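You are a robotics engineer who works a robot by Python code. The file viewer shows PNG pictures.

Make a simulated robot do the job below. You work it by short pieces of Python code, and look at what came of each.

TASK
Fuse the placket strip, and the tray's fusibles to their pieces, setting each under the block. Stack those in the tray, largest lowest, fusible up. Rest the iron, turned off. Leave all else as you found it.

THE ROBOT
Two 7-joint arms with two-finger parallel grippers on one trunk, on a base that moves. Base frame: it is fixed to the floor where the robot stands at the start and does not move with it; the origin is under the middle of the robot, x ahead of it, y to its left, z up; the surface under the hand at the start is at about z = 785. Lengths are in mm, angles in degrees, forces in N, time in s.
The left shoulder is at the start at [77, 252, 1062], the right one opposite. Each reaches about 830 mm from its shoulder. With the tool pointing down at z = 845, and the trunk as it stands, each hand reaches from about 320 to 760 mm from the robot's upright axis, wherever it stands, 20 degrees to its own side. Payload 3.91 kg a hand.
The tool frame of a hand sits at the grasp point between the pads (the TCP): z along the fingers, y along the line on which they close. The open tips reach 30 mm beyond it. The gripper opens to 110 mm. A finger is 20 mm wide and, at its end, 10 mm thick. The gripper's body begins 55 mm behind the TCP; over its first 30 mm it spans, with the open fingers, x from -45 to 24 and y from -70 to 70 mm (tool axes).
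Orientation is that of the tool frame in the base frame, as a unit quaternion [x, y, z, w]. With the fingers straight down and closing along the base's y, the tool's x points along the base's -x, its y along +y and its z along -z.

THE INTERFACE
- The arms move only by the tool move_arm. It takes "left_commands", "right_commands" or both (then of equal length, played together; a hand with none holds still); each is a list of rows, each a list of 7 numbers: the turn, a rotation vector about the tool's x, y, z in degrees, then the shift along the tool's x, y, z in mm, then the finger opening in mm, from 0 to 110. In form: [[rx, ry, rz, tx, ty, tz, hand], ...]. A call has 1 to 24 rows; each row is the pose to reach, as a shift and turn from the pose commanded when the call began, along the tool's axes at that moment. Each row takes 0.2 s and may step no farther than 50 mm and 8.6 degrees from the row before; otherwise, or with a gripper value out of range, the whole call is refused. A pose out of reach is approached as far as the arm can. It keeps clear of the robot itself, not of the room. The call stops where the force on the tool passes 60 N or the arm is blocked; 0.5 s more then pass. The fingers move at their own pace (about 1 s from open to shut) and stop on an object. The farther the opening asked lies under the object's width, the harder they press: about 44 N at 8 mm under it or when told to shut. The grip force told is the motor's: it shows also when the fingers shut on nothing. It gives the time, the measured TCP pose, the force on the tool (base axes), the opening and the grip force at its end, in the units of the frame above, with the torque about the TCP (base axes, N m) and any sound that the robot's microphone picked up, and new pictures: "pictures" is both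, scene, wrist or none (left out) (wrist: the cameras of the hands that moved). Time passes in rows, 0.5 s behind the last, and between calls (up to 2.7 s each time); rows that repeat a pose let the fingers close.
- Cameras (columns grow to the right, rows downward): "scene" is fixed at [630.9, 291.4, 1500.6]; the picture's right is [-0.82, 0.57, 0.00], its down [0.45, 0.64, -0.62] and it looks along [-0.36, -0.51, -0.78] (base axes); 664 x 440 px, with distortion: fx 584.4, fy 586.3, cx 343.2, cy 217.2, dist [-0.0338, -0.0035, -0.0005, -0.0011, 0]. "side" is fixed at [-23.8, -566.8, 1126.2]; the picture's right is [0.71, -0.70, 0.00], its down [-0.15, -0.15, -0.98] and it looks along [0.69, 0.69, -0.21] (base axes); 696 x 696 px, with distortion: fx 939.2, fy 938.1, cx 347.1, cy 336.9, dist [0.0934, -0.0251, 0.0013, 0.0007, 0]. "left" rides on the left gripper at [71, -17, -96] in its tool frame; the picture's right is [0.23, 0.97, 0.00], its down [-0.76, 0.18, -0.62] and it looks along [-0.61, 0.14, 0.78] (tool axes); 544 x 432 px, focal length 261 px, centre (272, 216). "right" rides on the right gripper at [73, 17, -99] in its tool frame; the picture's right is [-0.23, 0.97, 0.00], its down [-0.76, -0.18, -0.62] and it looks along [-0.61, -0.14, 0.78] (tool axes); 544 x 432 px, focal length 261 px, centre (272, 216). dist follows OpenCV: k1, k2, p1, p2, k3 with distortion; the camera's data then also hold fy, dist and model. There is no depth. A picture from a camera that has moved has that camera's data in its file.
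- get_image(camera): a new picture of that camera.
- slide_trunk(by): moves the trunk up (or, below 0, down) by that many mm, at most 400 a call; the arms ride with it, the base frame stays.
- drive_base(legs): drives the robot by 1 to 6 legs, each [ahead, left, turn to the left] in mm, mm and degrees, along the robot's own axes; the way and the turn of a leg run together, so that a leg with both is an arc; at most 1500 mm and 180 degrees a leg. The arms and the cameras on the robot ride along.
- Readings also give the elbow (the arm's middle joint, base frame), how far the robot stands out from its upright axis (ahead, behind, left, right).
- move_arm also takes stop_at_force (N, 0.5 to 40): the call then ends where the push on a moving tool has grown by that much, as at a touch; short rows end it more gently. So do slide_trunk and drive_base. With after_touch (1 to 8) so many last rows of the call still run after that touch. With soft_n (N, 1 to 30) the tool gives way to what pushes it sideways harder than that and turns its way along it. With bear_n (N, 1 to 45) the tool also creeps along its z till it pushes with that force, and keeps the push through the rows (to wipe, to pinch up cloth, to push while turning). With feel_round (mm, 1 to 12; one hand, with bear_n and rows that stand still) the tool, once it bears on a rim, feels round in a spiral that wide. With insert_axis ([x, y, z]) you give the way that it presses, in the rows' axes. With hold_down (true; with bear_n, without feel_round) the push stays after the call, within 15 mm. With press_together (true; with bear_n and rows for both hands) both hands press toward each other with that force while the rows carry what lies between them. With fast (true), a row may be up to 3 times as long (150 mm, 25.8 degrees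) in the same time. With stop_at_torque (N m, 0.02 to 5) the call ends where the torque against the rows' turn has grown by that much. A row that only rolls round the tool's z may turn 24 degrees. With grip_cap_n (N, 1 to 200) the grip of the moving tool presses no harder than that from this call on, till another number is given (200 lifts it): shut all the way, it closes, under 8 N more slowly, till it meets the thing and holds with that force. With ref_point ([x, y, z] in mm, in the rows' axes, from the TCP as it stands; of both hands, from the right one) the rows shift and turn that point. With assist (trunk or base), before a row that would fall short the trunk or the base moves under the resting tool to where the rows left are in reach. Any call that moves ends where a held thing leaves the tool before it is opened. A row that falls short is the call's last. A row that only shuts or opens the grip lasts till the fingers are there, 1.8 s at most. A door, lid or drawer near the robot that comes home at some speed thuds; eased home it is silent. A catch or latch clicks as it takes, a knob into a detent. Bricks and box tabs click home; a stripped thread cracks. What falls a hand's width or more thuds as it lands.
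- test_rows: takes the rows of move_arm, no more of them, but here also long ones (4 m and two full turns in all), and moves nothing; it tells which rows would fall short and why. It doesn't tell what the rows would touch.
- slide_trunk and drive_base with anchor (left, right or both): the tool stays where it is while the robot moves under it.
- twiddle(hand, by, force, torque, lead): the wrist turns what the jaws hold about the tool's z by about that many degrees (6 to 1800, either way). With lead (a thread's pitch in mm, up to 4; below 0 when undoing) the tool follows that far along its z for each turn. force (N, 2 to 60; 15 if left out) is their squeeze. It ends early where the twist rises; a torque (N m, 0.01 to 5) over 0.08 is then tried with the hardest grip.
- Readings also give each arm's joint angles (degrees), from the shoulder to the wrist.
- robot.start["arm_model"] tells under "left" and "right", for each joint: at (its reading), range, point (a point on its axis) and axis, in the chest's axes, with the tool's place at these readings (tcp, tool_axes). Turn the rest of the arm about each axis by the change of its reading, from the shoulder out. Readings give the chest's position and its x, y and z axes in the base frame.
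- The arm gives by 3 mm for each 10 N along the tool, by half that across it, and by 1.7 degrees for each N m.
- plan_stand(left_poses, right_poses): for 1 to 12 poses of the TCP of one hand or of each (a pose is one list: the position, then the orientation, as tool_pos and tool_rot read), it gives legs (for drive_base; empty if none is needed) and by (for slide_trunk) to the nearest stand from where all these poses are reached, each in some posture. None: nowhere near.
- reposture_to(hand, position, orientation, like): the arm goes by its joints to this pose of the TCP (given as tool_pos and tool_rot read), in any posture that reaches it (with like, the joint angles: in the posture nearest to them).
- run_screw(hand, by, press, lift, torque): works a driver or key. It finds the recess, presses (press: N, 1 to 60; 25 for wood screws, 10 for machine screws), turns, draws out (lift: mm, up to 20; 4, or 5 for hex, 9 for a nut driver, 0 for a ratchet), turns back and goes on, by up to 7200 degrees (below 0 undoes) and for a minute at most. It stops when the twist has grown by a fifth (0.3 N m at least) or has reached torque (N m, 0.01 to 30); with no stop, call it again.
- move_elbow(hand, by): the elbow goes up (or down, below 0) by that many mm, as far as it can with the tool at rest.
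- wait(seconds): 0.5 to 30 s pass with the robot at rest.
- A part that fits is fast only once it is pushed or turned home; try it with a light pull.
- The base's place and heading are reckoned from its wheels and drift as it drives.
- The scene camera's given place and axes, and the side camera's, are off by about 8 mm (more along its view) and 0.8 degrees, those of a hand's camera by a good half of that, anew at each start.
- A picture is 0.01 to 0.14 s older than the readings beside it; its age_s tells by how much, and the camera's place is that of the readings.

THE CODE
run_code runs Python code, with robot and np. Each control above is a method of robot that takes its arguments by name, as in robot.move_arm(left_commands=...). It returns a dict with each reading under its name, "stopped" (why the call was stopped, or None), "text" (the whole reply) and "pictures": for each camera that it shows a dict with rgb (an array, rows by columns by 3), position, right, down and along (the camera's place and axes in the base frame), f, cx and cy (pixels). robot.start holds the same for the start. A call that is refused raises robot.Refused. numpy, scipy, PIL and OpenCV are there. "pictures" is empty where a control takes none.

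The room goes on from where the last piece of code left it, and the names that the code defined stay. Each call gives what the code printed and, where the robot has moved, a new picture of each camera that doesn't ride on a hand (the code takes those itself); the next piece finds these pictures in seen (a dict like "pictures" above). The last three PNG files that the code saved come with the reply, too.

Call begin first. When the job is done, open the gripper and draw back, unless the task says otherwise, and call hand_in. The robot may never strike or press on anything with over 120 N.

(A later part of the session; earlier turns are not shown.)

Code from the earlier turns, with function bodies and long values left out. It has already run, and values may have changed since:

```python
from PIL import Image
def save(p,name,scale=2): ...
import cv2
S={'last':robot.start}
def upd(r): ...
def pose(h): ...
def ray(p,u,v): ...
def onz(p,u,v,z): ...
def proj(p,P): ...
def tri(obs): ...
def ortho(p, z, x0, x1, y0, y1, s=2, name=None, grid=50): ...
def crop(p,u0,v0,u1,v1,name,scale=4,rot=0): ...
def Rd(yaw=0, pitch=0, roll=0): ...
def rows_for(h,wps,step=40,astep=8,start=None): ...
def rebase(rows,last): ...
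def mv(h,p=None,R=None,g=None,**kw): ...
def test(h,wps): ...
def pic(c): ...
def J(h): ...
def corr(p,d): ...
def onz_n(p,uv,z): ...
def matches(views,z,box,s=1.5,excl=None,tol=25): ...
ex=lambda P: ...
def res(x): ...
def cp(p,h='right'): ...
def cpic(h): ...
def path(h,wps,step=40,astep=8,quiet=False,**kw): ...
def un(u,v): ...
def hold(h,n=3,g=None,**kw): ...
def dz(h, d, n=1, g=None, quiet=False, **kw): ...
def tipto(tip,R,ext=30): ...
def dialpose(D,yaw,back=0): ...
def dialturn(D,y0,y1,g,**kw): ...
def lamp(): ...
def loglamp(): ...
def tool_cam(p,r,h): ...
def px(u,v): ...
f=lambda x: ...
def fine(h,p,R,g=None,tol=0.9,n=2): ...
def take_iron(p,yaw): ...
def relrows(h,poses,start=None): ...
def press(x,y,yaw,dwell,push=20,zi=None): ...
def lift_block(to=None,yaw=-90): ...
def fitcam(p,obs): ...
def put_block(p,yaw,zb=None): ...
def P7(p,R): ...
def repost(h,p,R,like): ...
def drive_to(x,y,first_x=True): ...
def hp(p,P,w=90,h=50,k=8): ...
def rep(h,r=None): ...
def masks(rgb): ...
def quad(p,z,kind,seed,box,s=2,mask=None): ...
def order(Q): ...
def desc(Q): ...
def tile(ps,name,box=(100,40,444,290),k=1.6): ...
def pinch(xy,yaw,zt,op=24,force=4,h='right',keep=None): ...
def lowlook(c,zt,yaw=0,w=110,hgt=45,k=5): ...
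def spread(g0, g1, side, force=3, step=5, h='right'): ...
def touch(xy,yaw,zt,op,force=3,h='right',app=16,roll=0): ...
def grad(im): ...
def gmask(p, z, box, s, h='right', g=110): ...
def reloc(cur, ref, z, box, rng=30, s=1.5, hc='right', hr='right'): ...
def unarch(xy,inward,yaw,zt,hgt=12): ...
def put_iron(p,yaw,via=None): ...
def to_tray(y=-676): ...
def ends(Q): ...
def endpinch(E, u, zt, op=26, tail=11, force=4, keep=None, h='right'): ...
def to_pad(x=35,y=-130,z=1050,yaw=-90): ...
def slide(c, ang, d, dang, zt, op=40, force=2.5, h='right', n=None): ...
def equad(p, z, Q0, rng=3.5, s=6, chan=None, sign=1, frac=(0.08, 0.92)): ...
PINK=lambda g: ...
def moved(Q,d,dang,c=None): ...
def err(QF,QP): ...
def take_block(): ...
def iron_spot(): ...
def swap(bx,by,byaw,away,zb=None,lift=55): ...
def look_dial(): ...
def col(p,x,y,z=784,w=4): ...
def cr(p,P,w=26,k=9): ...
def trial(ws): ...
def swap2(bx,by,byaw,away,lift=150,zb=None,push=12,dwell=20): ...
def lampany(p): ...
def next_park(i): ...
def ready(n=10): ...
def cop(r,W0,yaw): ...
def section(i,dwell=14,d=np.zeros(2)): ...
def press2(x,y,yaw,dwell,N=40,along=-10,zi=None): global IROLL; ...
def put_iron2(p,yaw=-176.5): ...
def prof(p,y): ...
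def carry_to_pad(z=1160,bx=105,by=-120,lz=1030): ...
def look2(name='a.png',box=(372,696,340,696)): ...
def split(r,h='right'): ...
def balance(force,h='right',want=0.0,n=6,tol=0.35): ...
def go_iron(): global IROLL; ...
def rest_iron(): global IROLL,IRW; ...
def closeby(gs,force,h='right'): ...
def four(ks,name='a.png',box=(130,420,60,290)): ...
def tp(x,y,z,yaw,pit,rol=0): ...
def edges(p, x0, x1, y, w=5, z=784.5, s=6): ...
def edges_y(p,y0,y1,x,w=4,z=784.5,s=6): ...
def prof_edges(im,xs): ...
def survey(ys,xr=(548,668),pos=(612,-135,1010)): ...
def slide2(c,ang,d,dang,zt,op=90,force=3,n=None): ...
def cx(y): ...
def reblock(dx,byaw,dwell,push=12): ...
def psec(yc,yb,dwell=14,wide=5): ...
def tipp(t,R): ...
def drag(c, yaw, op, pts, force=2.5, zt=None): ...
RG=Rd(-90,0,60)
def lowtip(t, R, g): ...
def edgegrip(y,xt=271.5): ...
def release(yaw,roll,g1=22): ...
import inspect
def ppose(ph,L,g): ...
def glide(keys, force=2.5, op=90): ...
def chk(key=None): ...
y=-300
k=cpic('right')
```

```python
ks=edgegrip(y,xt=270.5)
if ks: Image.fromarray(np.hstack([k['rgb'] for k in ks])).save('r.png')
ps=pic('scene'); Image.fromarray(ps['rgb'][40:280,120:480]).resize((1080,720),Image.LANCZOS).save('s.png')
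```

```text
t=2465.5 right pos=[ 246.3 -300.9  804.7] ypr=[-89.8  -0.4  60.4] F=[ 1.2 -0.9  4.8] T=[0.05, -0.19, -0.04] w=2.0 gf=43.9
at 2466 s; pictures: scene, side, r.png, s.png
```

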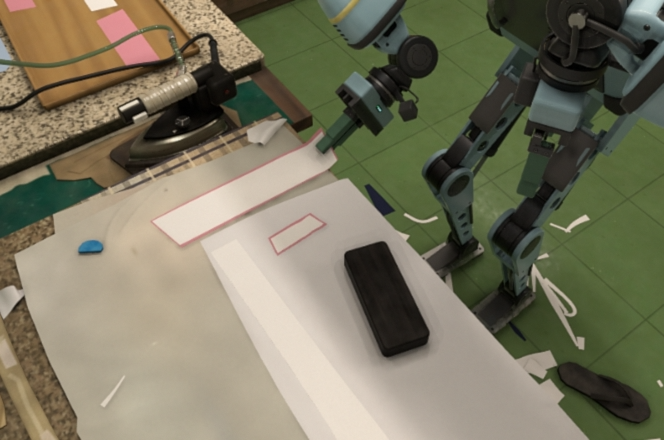

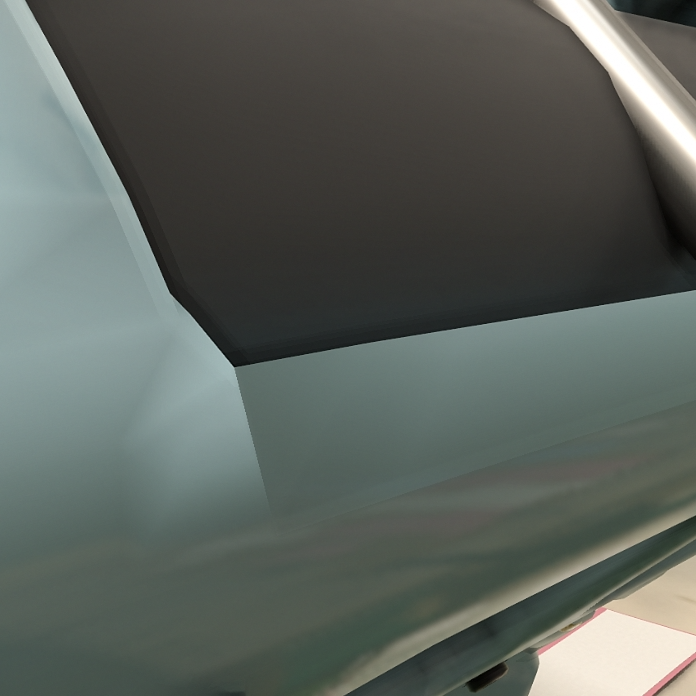

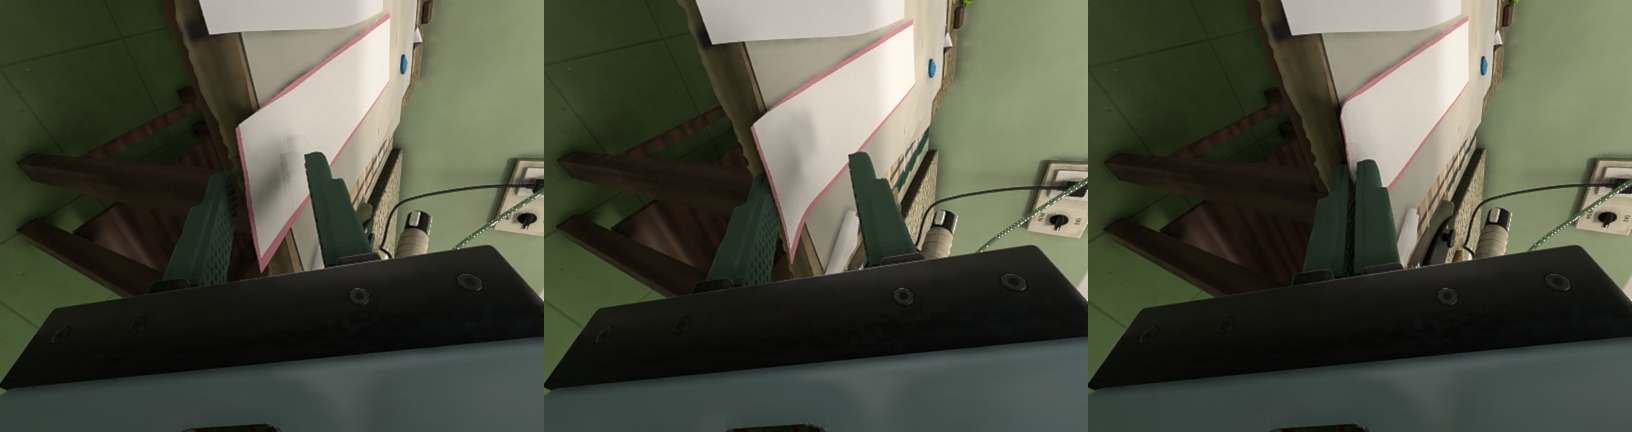

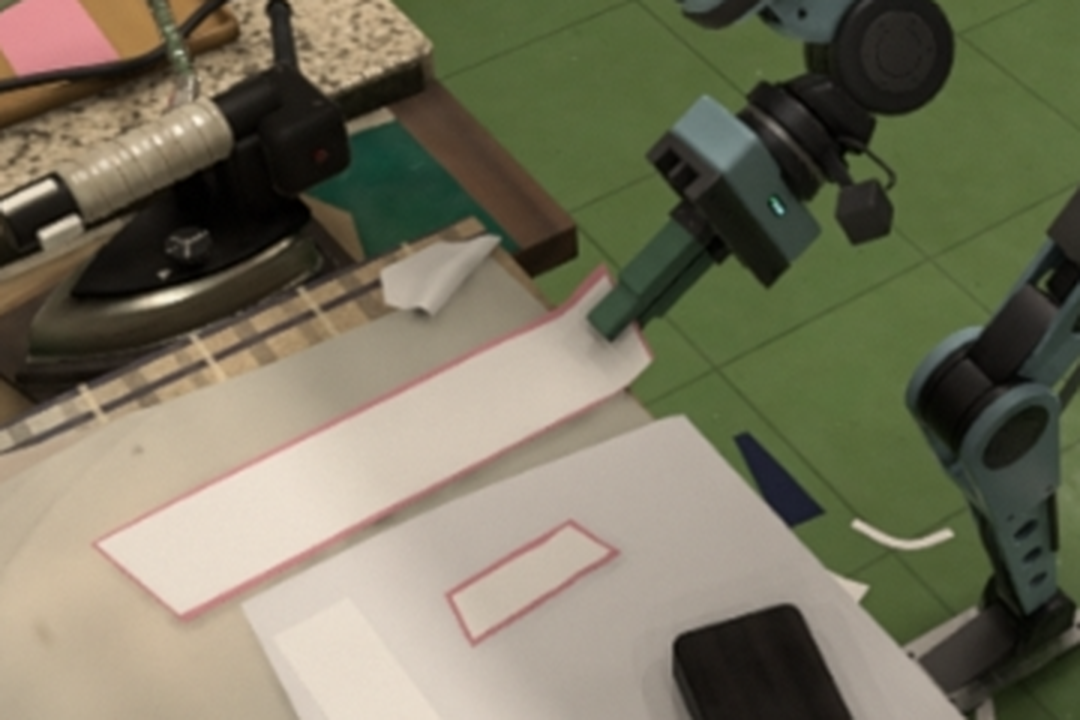

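```python
p,R=pose('right'); t0=p+R.apply([0,0,30]); print(t0)
wp=[tipp(t0+d,Rd(-90,0,ro))+(0,) for d,ro in [([0,0,6],59),([6,0,25],52),([22,0,70],38),([45,0,130],24)]]
r=path('right',wp,step=12,astep=4); k1=cpic('right'); s1=pic('scene')
wp=[tipp(t0+d,Rd(-90,0,ro))+(0,) for d,ro in [([80,0,210],10),([110,0,290],2),([120,0,350],0)]]
r=path('right',wp,step=14,astep=4); k2=cpic('right'); s2=pic('scene')
Image.fromarray(np.hstack([k1['rgb'],k2['rgb']])).save('r.png'); Image.fromarray(np.hstack([s1['rgb'],s2['rgb']])).save('s.png'); J('right')
```

```text
[ 272.4 -300.7  789.9]
t=2468.7 right pos=[ 304.2 -299.4  946.9] ypr=[-89.7   0.3  23.7] F=[-1.  -0.2 -0.1] T=[0.03, -0.02, -0.01] w=2.0 gf=44.1
t=2473.1 right pos=[ 394.5 -300.4 1167.5] ypr=[-90.    0.2  -0.1] F=[-0.3 -0.1  0.9] T=[0.03, -0.06, -0.02] w=2.0 gf=44.2
right [148.1, 2.0, -103.1, 40.2, -62.2, 104.9, -51.6] elbow [149.0, -463.2, 1265.7] chest [-164.1, -226.6, 1119.0] base [-213.9, -227.9, 0.1]
at 2473 s; pictures: scene, side, r.png, s.png
```

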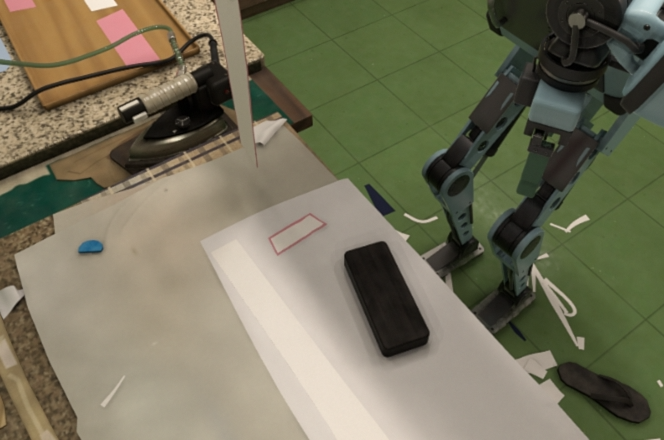

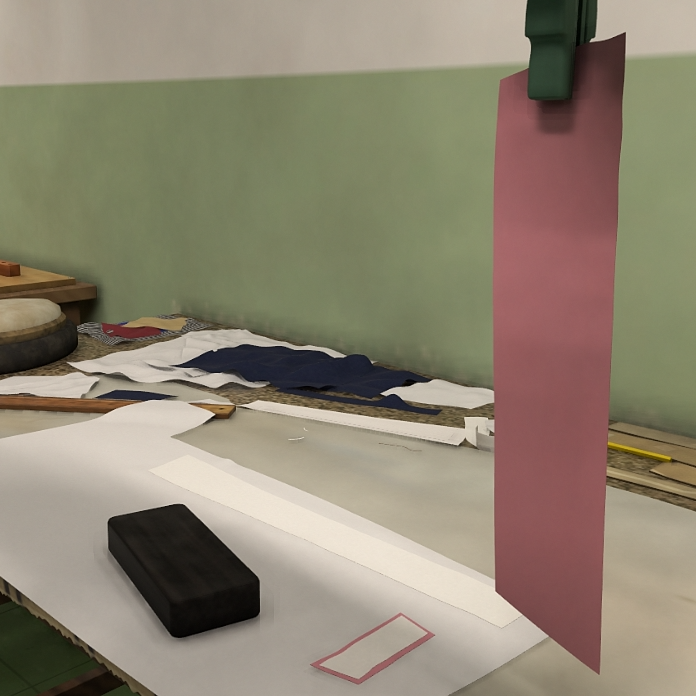

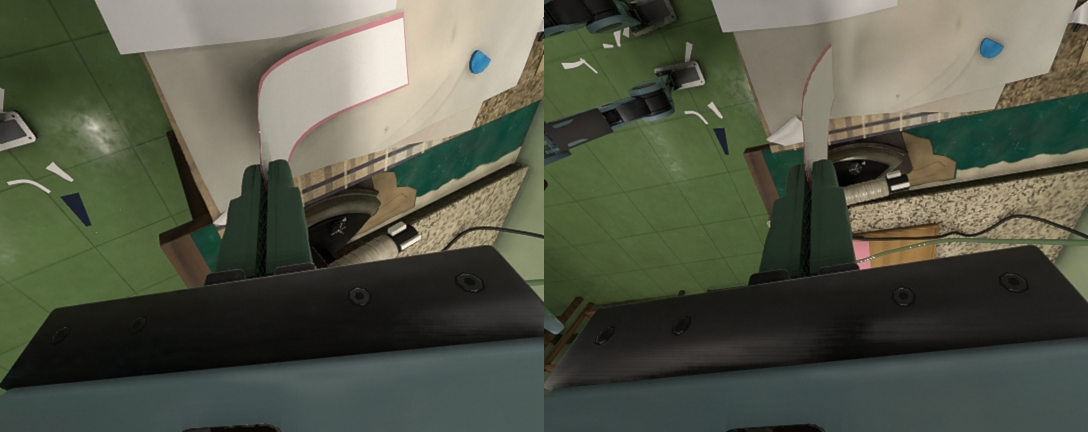

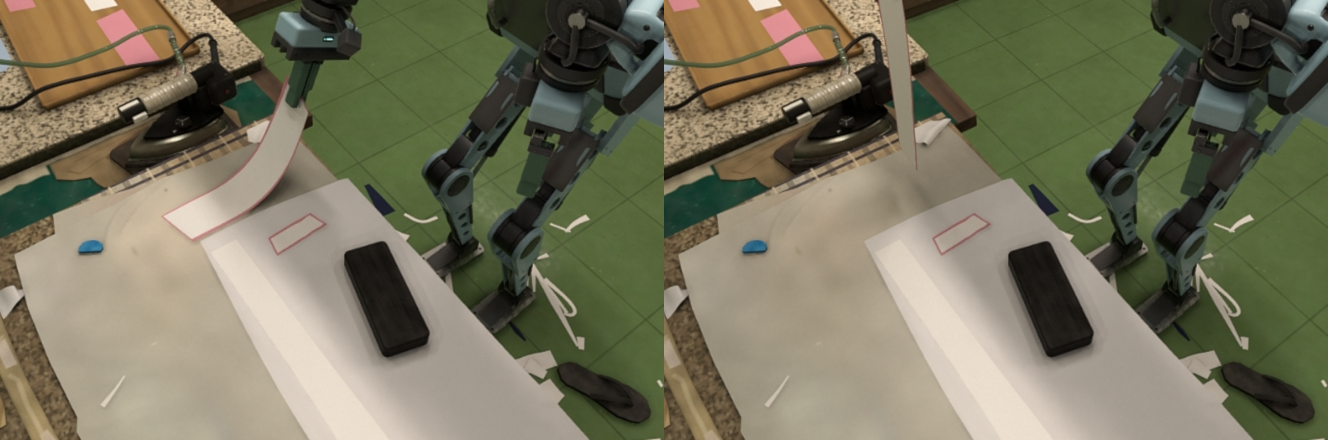

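```python
b=S['last']['robot x, y, heading']
r=mv('right',[b[0]+335,b[1]-270,1175],Rd(-60),step=14,astep=3); J('right')
assert not r['bad']
drive_to(-85,b[1]); k0=cpic('right')
drive_to(-85,-760,first_x=False)
k=cpic('right'); kl=cpic('left'); Image.fromarray(np.hstack([k0['rgb'],k['rgb'],kl['rgb']])).save('r.png'); rep('right'); rep('left')
```

```text
t=2480.2 right pos=[ 117.8 -497.5 1175.3] ypr=[-60.4  -0.5   0.2] F=[ 0.1 -0.6  0.7] T=[0.01, -0.01, -0.05] w=2.0 gf=43.7
right [158.8, 59.9, -85.3, 120.6, -50.4, 110.9, -50.2] elbow [-1.0, -753.3, 1237.4] chest [-164.6, -227.0, 1119.2] base [-214.0, -227.9, 0.1]
base [-88.8, -226.3, -0.1] None
base [-86.9, -751.3, -0.5] None
t=2491.4 right pos=[  245.6 -1026.4  1174.8] ypr=[-60.8  -0.5   0.2] F=[-0.1 -0.3  0.8] T=[0.0, 0.01, -0.02] w=2.0 gf=44.1
t=2491.4 left pos=[ 303.  -504.8 1011.7] ypr=[-60.4  -0.3   0.1] F=[-0.5 -0.3  0.8] T=[-0.01, 0.01, 0.01] w=99.7 gf=0.2
at 2492 s; pictures: scene, side, r.png
```

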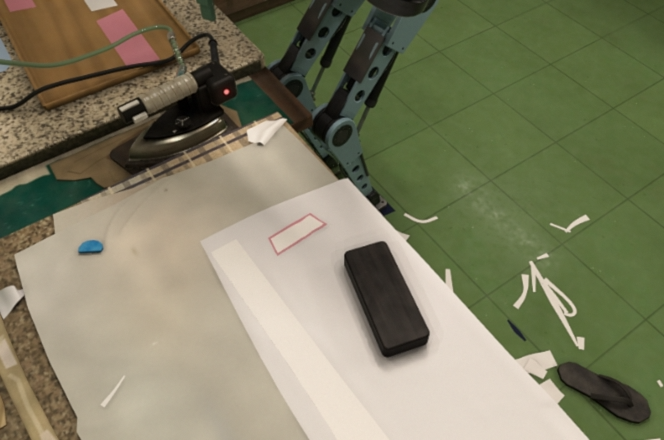

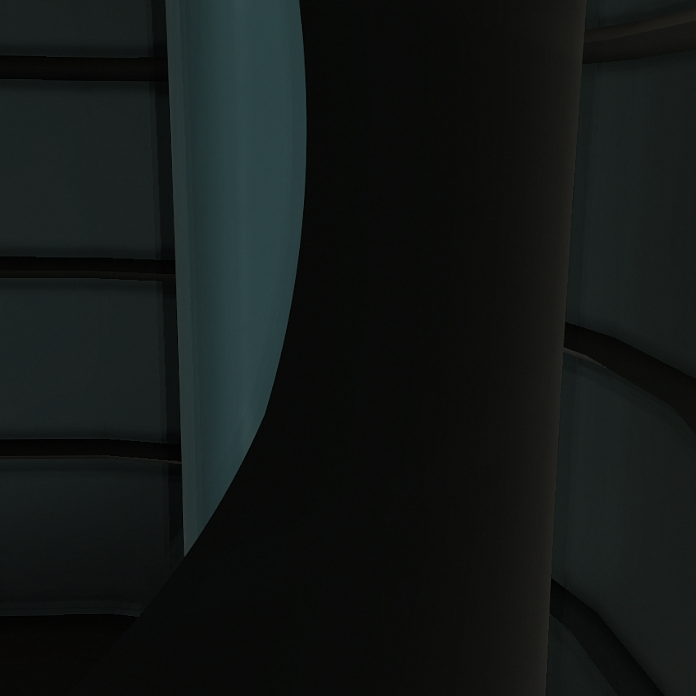

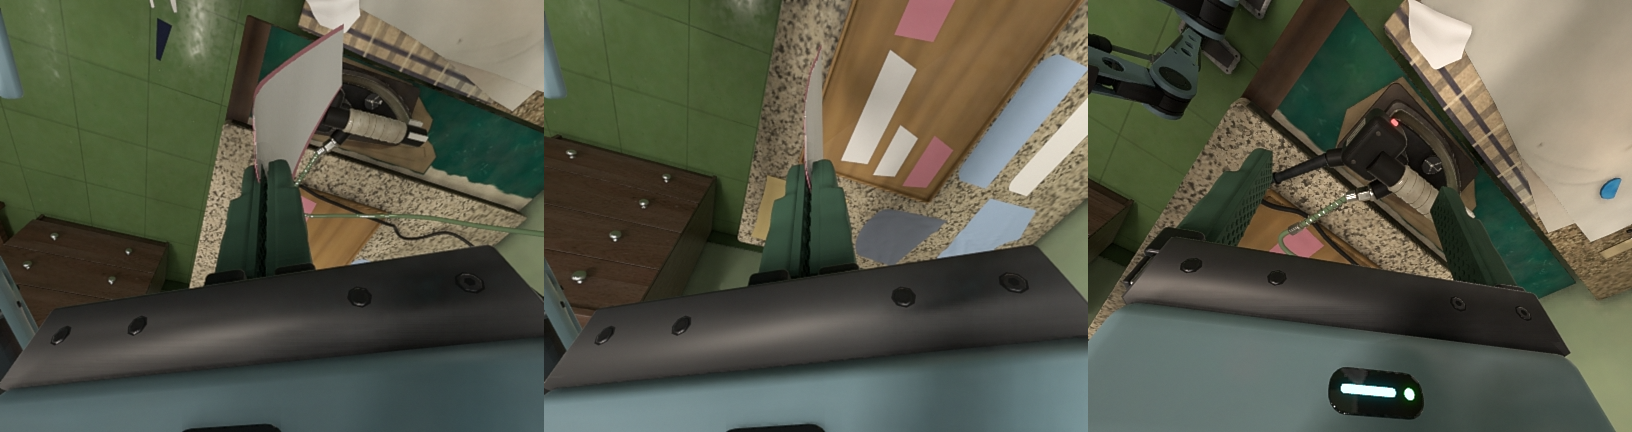

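```python
r=path('right',[([330,-1000,1170],Rd(-35),0),([450,-930,1150],Rd(-2),0)],step=14,astep=3); J('right')
robot.wait(seconds=1.0)
k=cpic('right'); save(k,'r.png',2)
ortho(k,758,260,700,-1260,-640,s=1.8,name='a.png')
ps=cp(pic('scene'),'scene'); ortho(ps,758,260,700,-1260,-640,s=1.4,name='b.png')
```

```text
t=2497.0 right pos=[ 450.6 -930.4 1150.6] ypr=[-1.9  0.  -0.3] F=[ 0.2 -0.4  0.1] T=[-0.01, -0.01, -0.04] w=2.0 gf=44.5
right [146.3, 29.4, -92.1, 80.0, -68.3, 105.1, -125.4] elbow [249.4, -1144.4, 1249.8] chest [-35.6, -754.7, 1121.4] base [-86.9, -751.4, -0.5]
at 2499 s; pictures: scene, side, r.png, a.png, b.png
```

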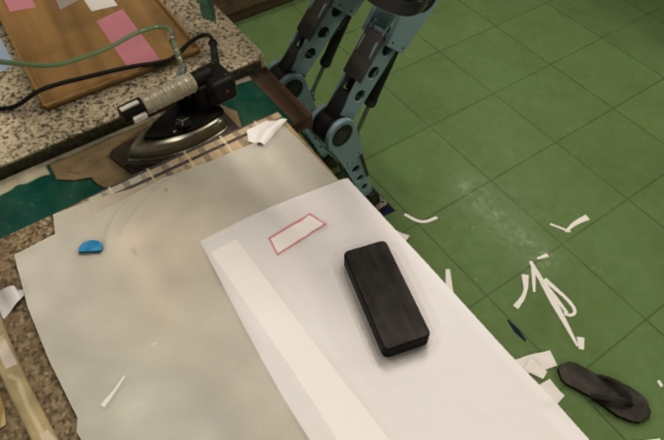

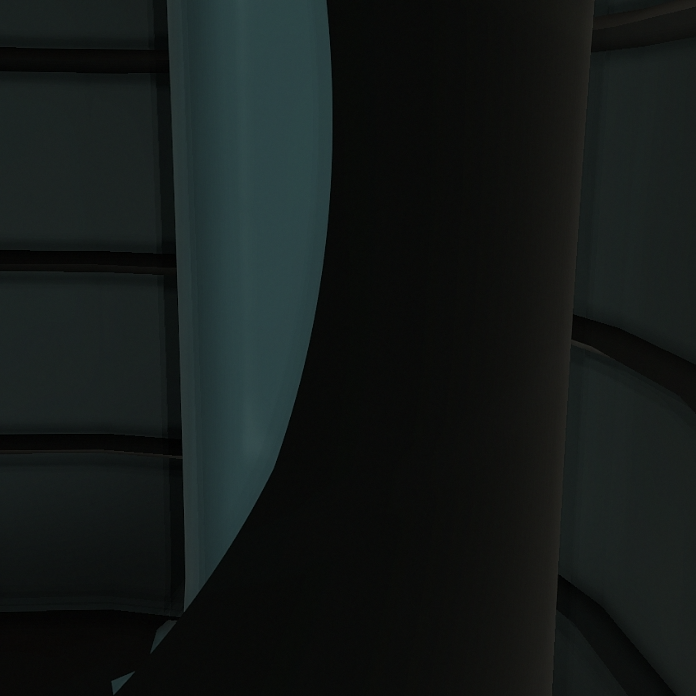

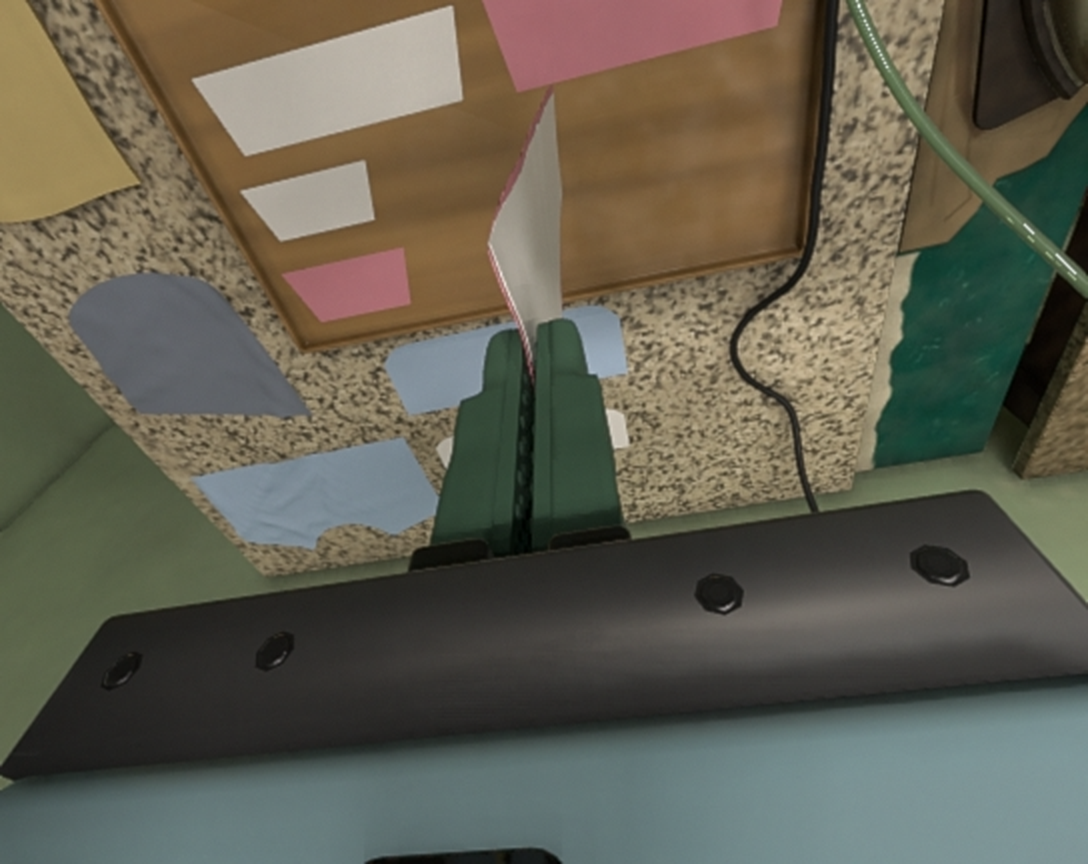

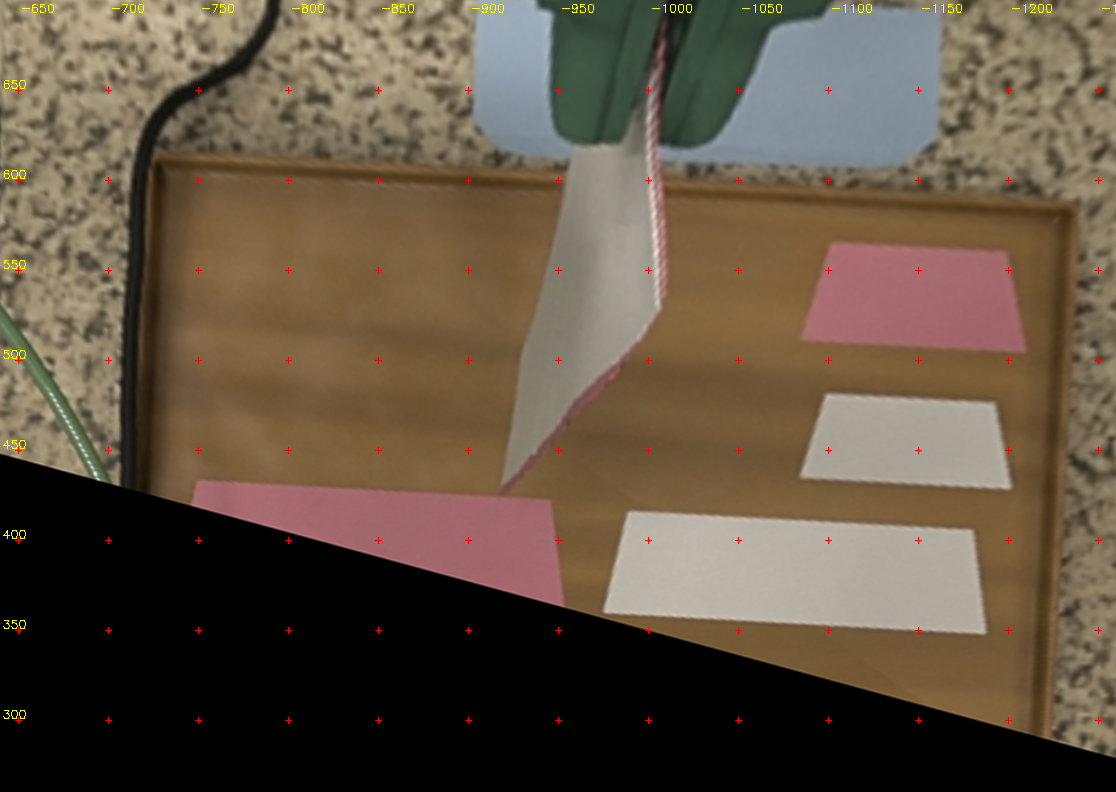

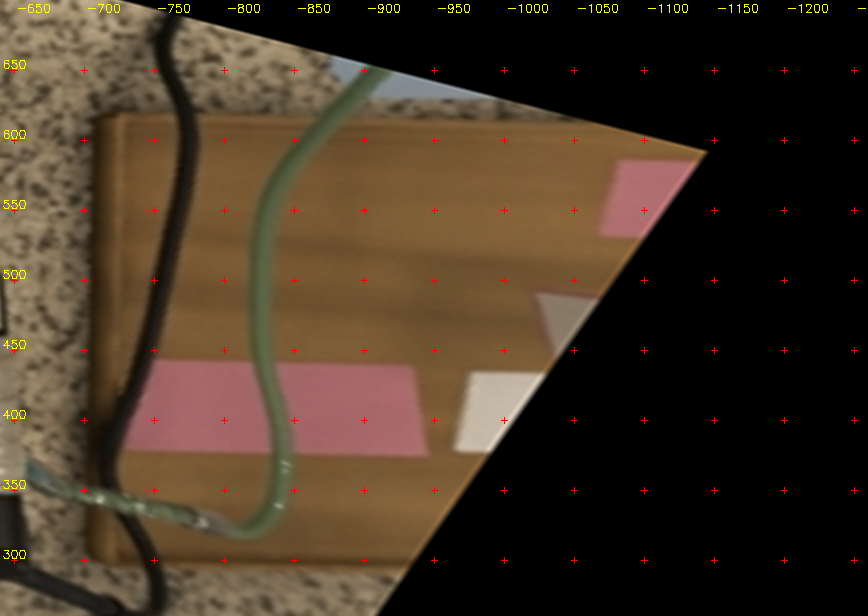

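```python
ZF=759.5; YW=-2.7
def lay_wp(x0,y0,seq,yaw=YW,z0=ZF,pit=0):
    d=-Rd(yaw).apply([0,1,0])
    return [tipp(np.array([x0,y0,z0])+d*s+[0,0,h],Rd(yaw,pit,ro))+(0,) for s,h,ro in seq]
seq=[(17,345,0),(17,310,0),(22,294,0),(66,270,3),(130,220,10),(212,136,24),(260,76,35),(287,31,42),(295,14,44)]
wp=lay_wp(521,-748,seq)
r=test('right',wp)
if 'every row' in r['text']:
    r=path('right',wp[:1],step=12,astep=3); robot.wait(seconds=1.5); k0=cpic('right'); s0=pic('scene')
    save(k0,'r.png',1.6); Image.fromarray(s0['rgb'][0:180,0:300]).resize((1200,720),Image.LANCZOS).save('s.png')
```

```text
every row is in reach
t=2502.4 right pos=[ 520.7 -763.7 1134.2] ypr=[-3. -0.  0.] F=[-0.1  0.3  0.2] T=[0.01, -0.01, -0.05] w=2.0 gf=43.9
at 2504 s; pictures: scene, side, r.png, s.png
```

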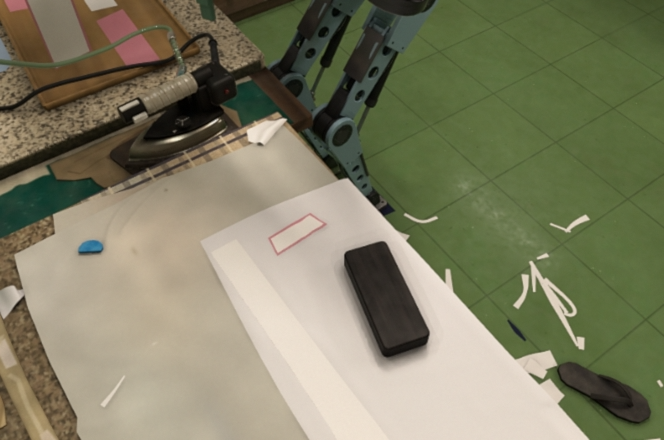

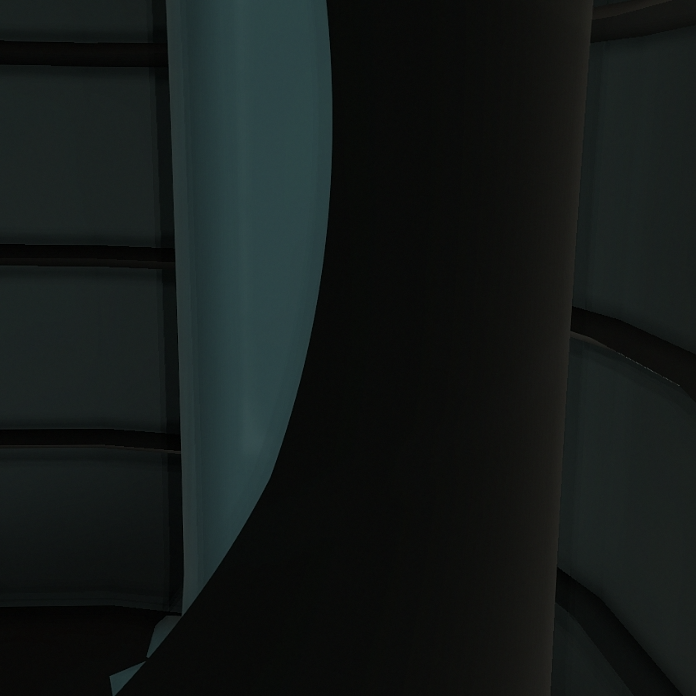

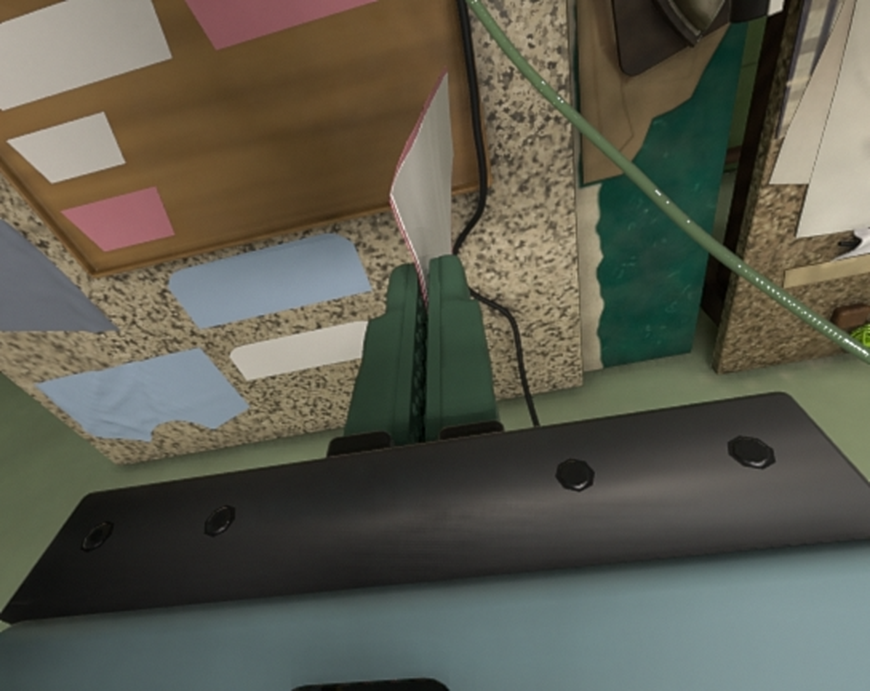

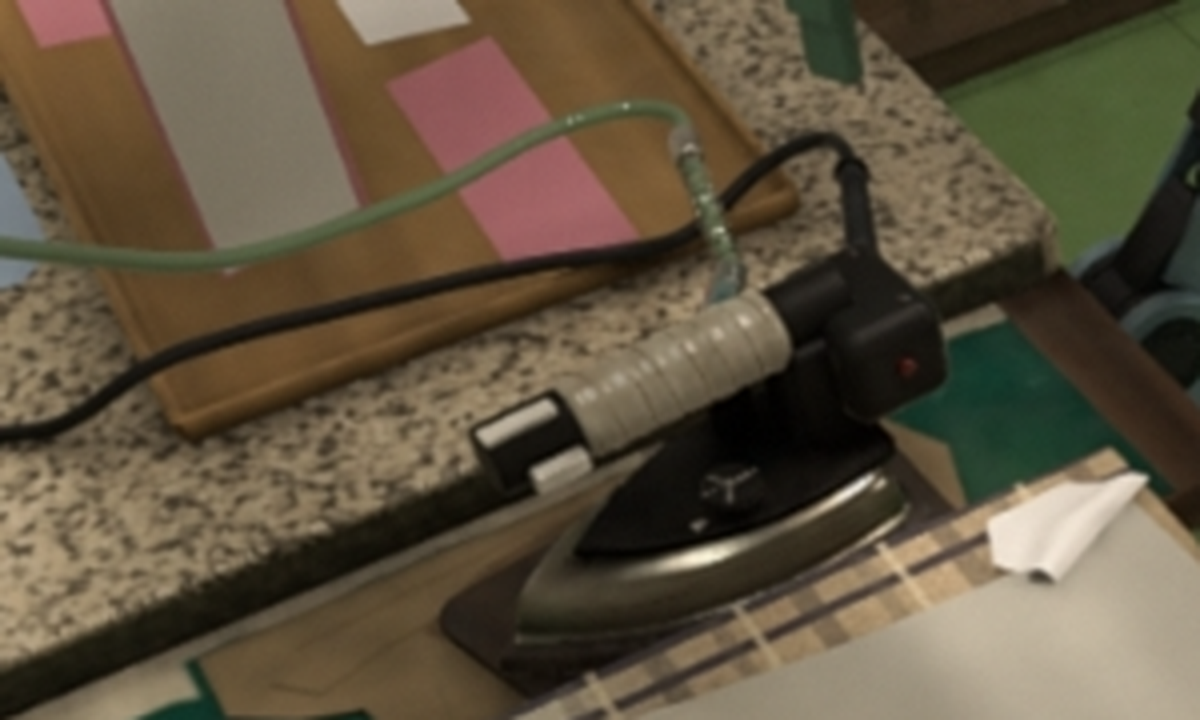

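```python
ks=[];ss=[]
for part in [wp[1:4],wp[4:6],wp[6:8]]:
    r=path('right',part,step=10,astep=3); ks.append(cpic('right')); ss.append(pic('scene'))
    if r['bad']: break
Image.fromarray(np.hstack([k['rgb'] for k in ks])).save('r.png')
Image.fromarray(np.hstack([cv2.resize(s['rgb'][0:130,0:200],None,fx=2.7,fy=2.7,interpolation=cv2.INTER_CUBIC) for s in ss])).save('s.png')
```

```text
t=2507.7 right pos=[ 518.1 -817.2 1060.1] ypr=[-2.3  0.1  3. ] F=[ 0.5 -0.4 -0.5] T=[0.03, -0.01, -0.06] w=2.0 gf=43.8
t=2512.5 right pos=[ 508.6 -969.   921.7] ypr=[-2.9 -0.2 24.3] F=[-0.1  0.3  1. ] T=[-0.01, -0.03, 0.0] w=2.0 gf=44.4
t=2516.0 right pos=[  509.2 -1055.5   813.8] ypr=[-2.7 -0.3 42.1] F=[-0.4  0.1  0.4] T=[-0.02, 0.0, -0.02] w=2.0 gf=44.4
at 2516 s; pictures: scene, side, r.png, s.png
```

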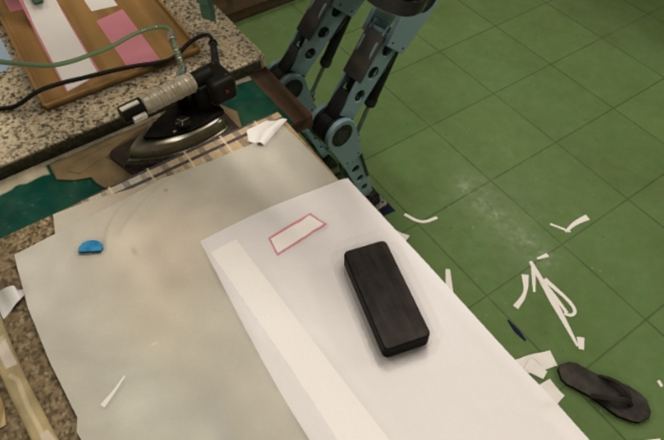

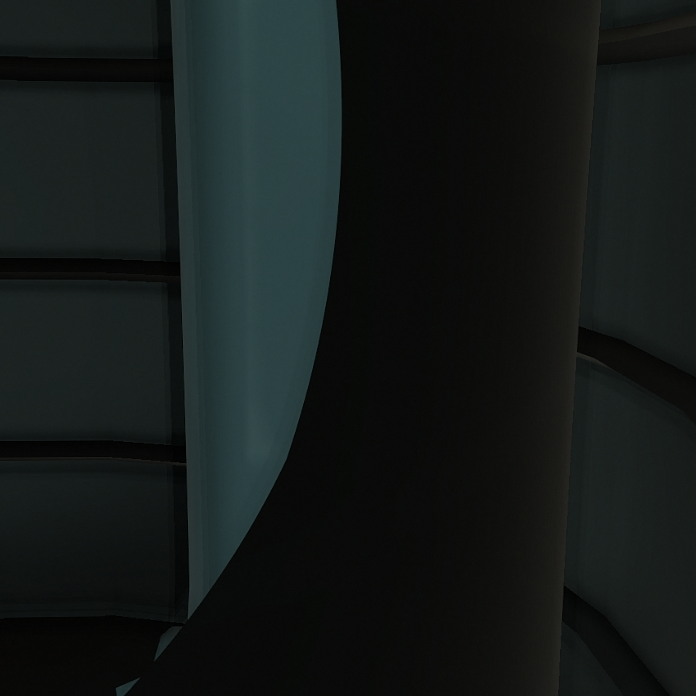

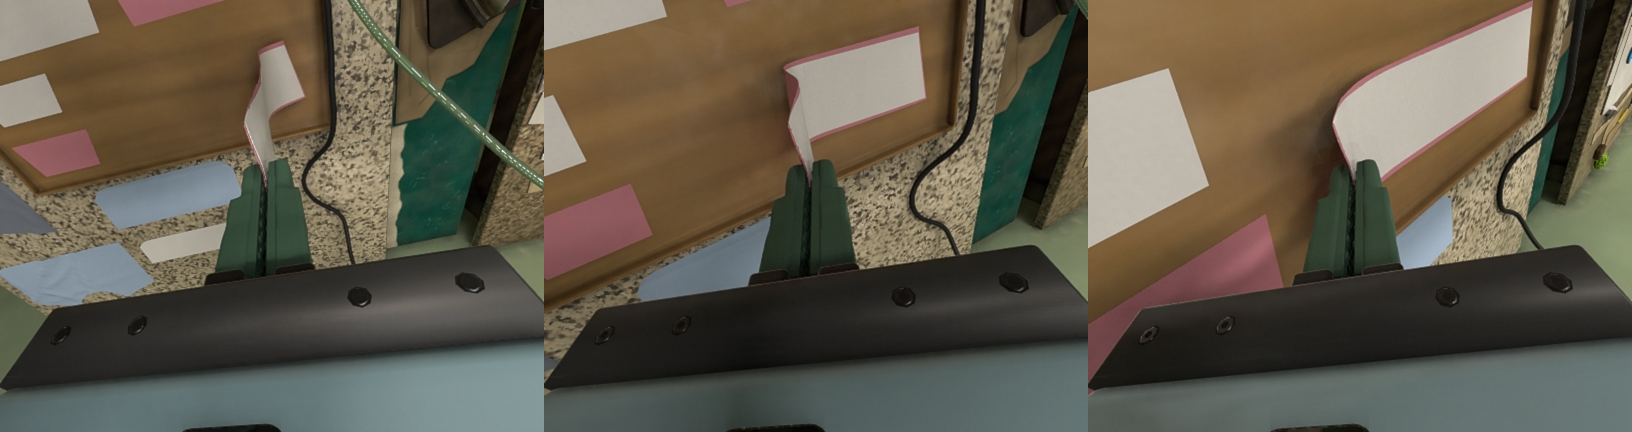

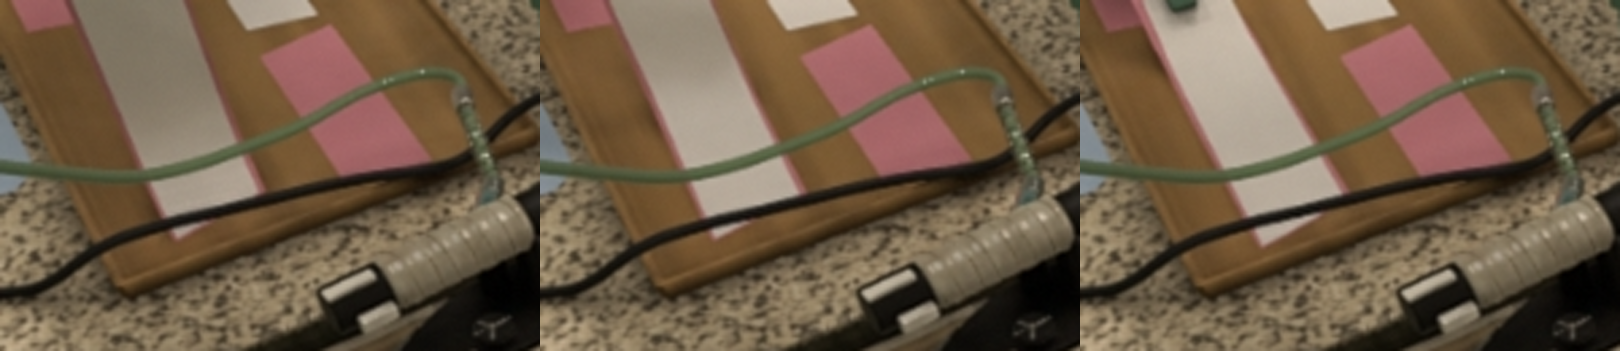

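```python
r=path('right',lay_wp(521,-748,[(296,20,43),(299,14,44)]),step=5,astep=2,stop_at_force=4)
ks=release(YW,44)
mv('right',[500,-1000,900],Rd(YW,0,15),60,quiet=True)
mv('right',[500,-950,1060],Rd(0),110,quiet=True); k=cpic('right'); save(k,'r.png',2)
ortho(k,758,330,640,-1260,-700,s=2,name='a.png'); four(ks,'b.png')
```

```text
t=2517.6 right pos=[  503.  -1068.4   794.3] ypr=[-2.7  0.2 43.4] F=[0.1 0.1 0.4] T=[-0.02, -0.01, 0.01] w=2.0 gf=44.0
at 2524 s; pictures: scene, side, r.png, a.png, b.png
```

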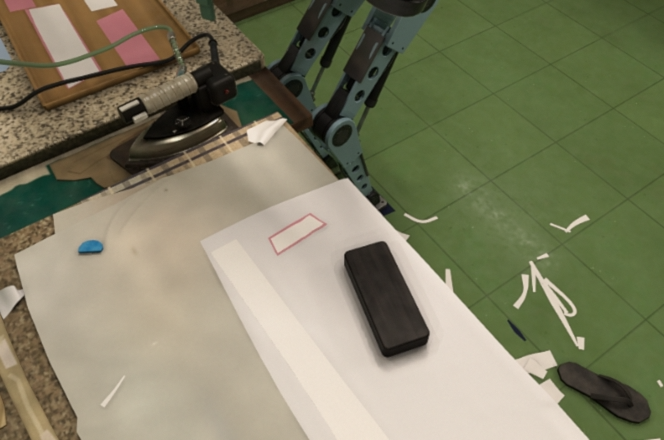

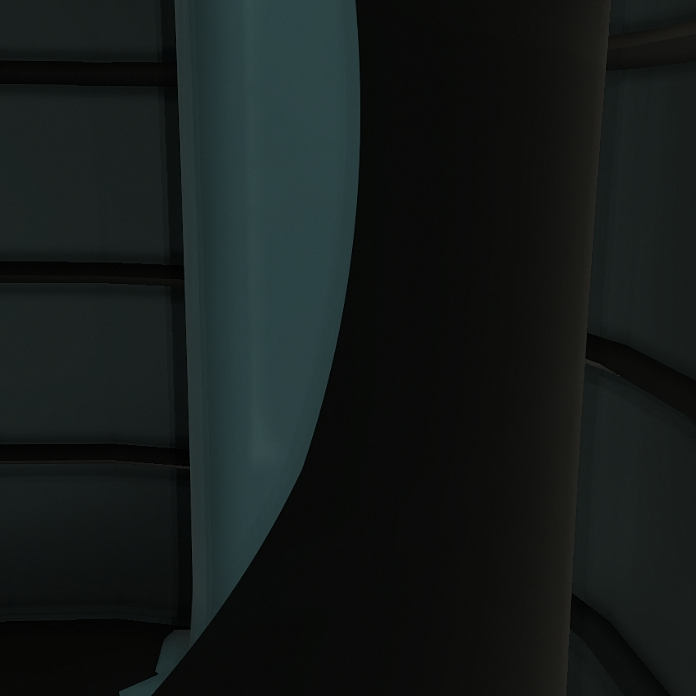

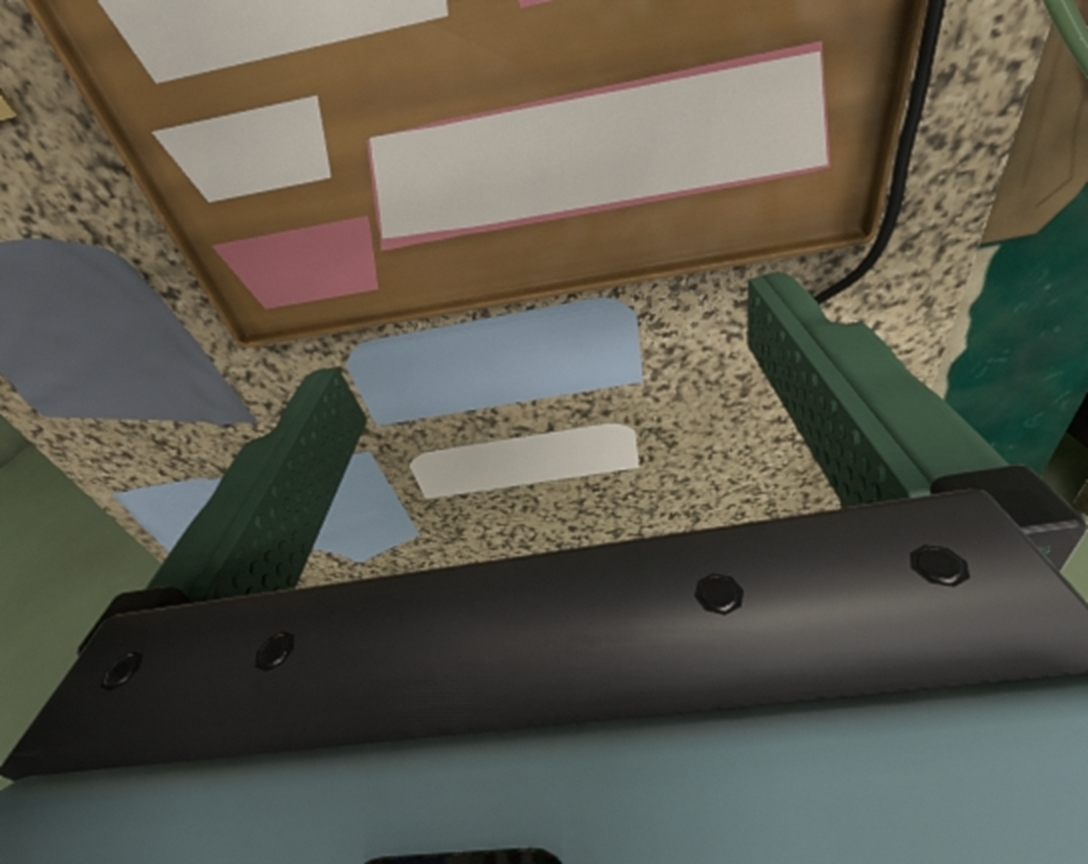

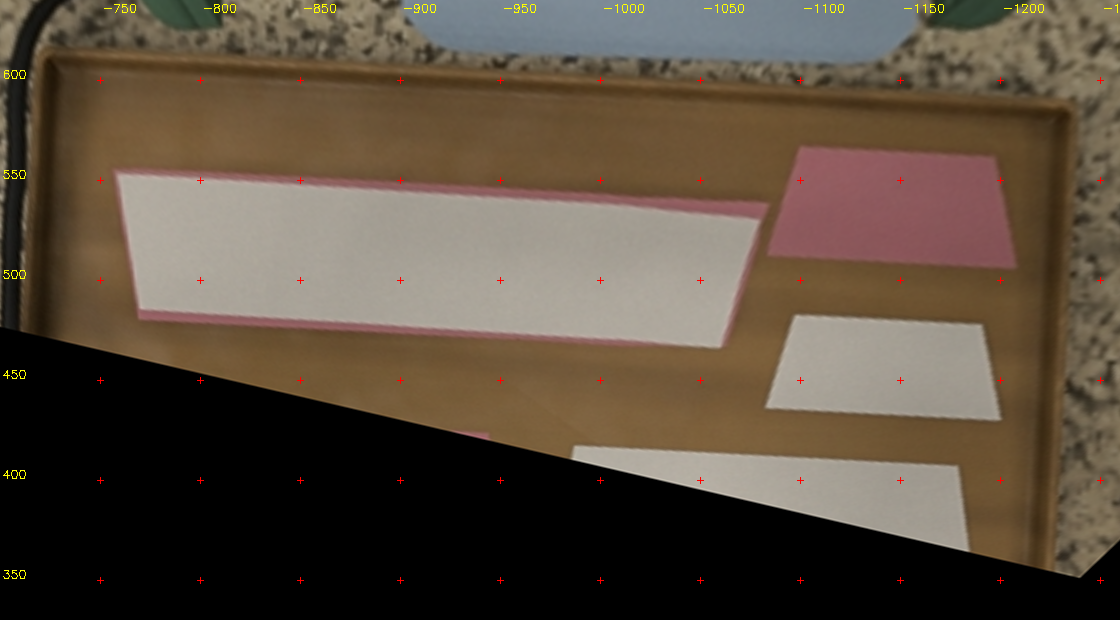

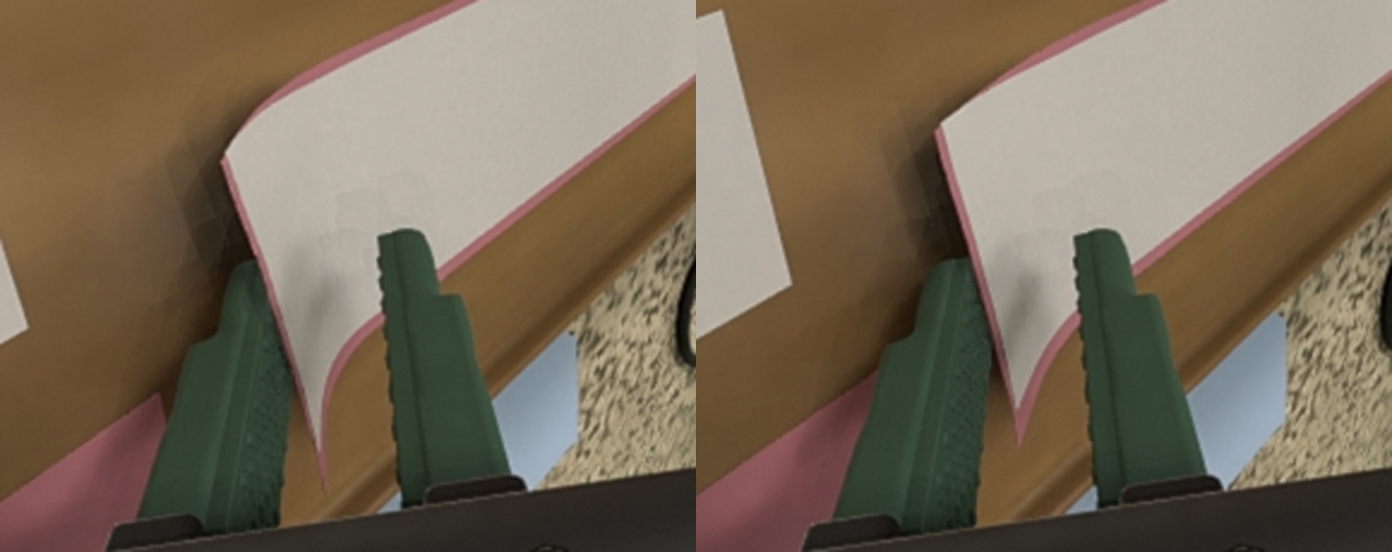

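```python
import time; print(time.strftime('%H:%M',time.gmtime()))
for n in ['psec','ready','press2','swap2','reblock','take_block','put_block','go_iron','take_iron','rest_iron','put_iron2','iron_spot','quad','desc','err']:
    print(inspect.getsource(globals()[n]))
mv('right',[400,-860,1000],Rd(0),110,quiet=True); k=cpic('right'); ortho(k,758,330,560,-1000,-700,s=3,name='a.png')
```

```text
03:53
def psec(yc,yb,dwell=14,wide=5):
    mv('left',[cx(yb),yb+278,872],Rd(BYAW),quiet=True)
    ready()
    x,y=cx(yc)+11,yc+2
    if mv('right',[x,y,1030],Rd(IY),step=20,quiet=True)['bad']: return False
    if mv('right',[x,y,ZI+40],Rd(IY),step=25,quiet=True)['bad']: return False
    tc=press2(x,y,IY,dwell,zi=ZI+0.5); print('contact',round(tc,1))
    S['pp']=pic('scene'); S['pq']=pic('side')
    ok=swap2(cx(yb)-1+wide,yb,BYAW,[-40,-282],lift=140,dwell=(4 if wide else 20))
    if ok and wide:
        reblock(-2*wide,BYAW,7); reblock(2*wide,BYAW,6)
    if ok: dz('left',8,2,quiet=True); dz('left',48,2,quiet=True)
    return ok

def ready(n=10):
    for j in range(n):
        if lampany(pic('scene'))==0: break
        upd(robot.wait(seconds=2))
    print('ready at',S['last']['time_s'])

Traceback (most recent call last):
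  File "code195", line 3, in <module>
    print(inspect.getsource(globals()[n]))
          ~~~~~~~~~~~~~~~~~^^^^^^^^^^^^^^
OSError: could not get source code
at 2524 s; pictures: none, as the robot has not moved
```

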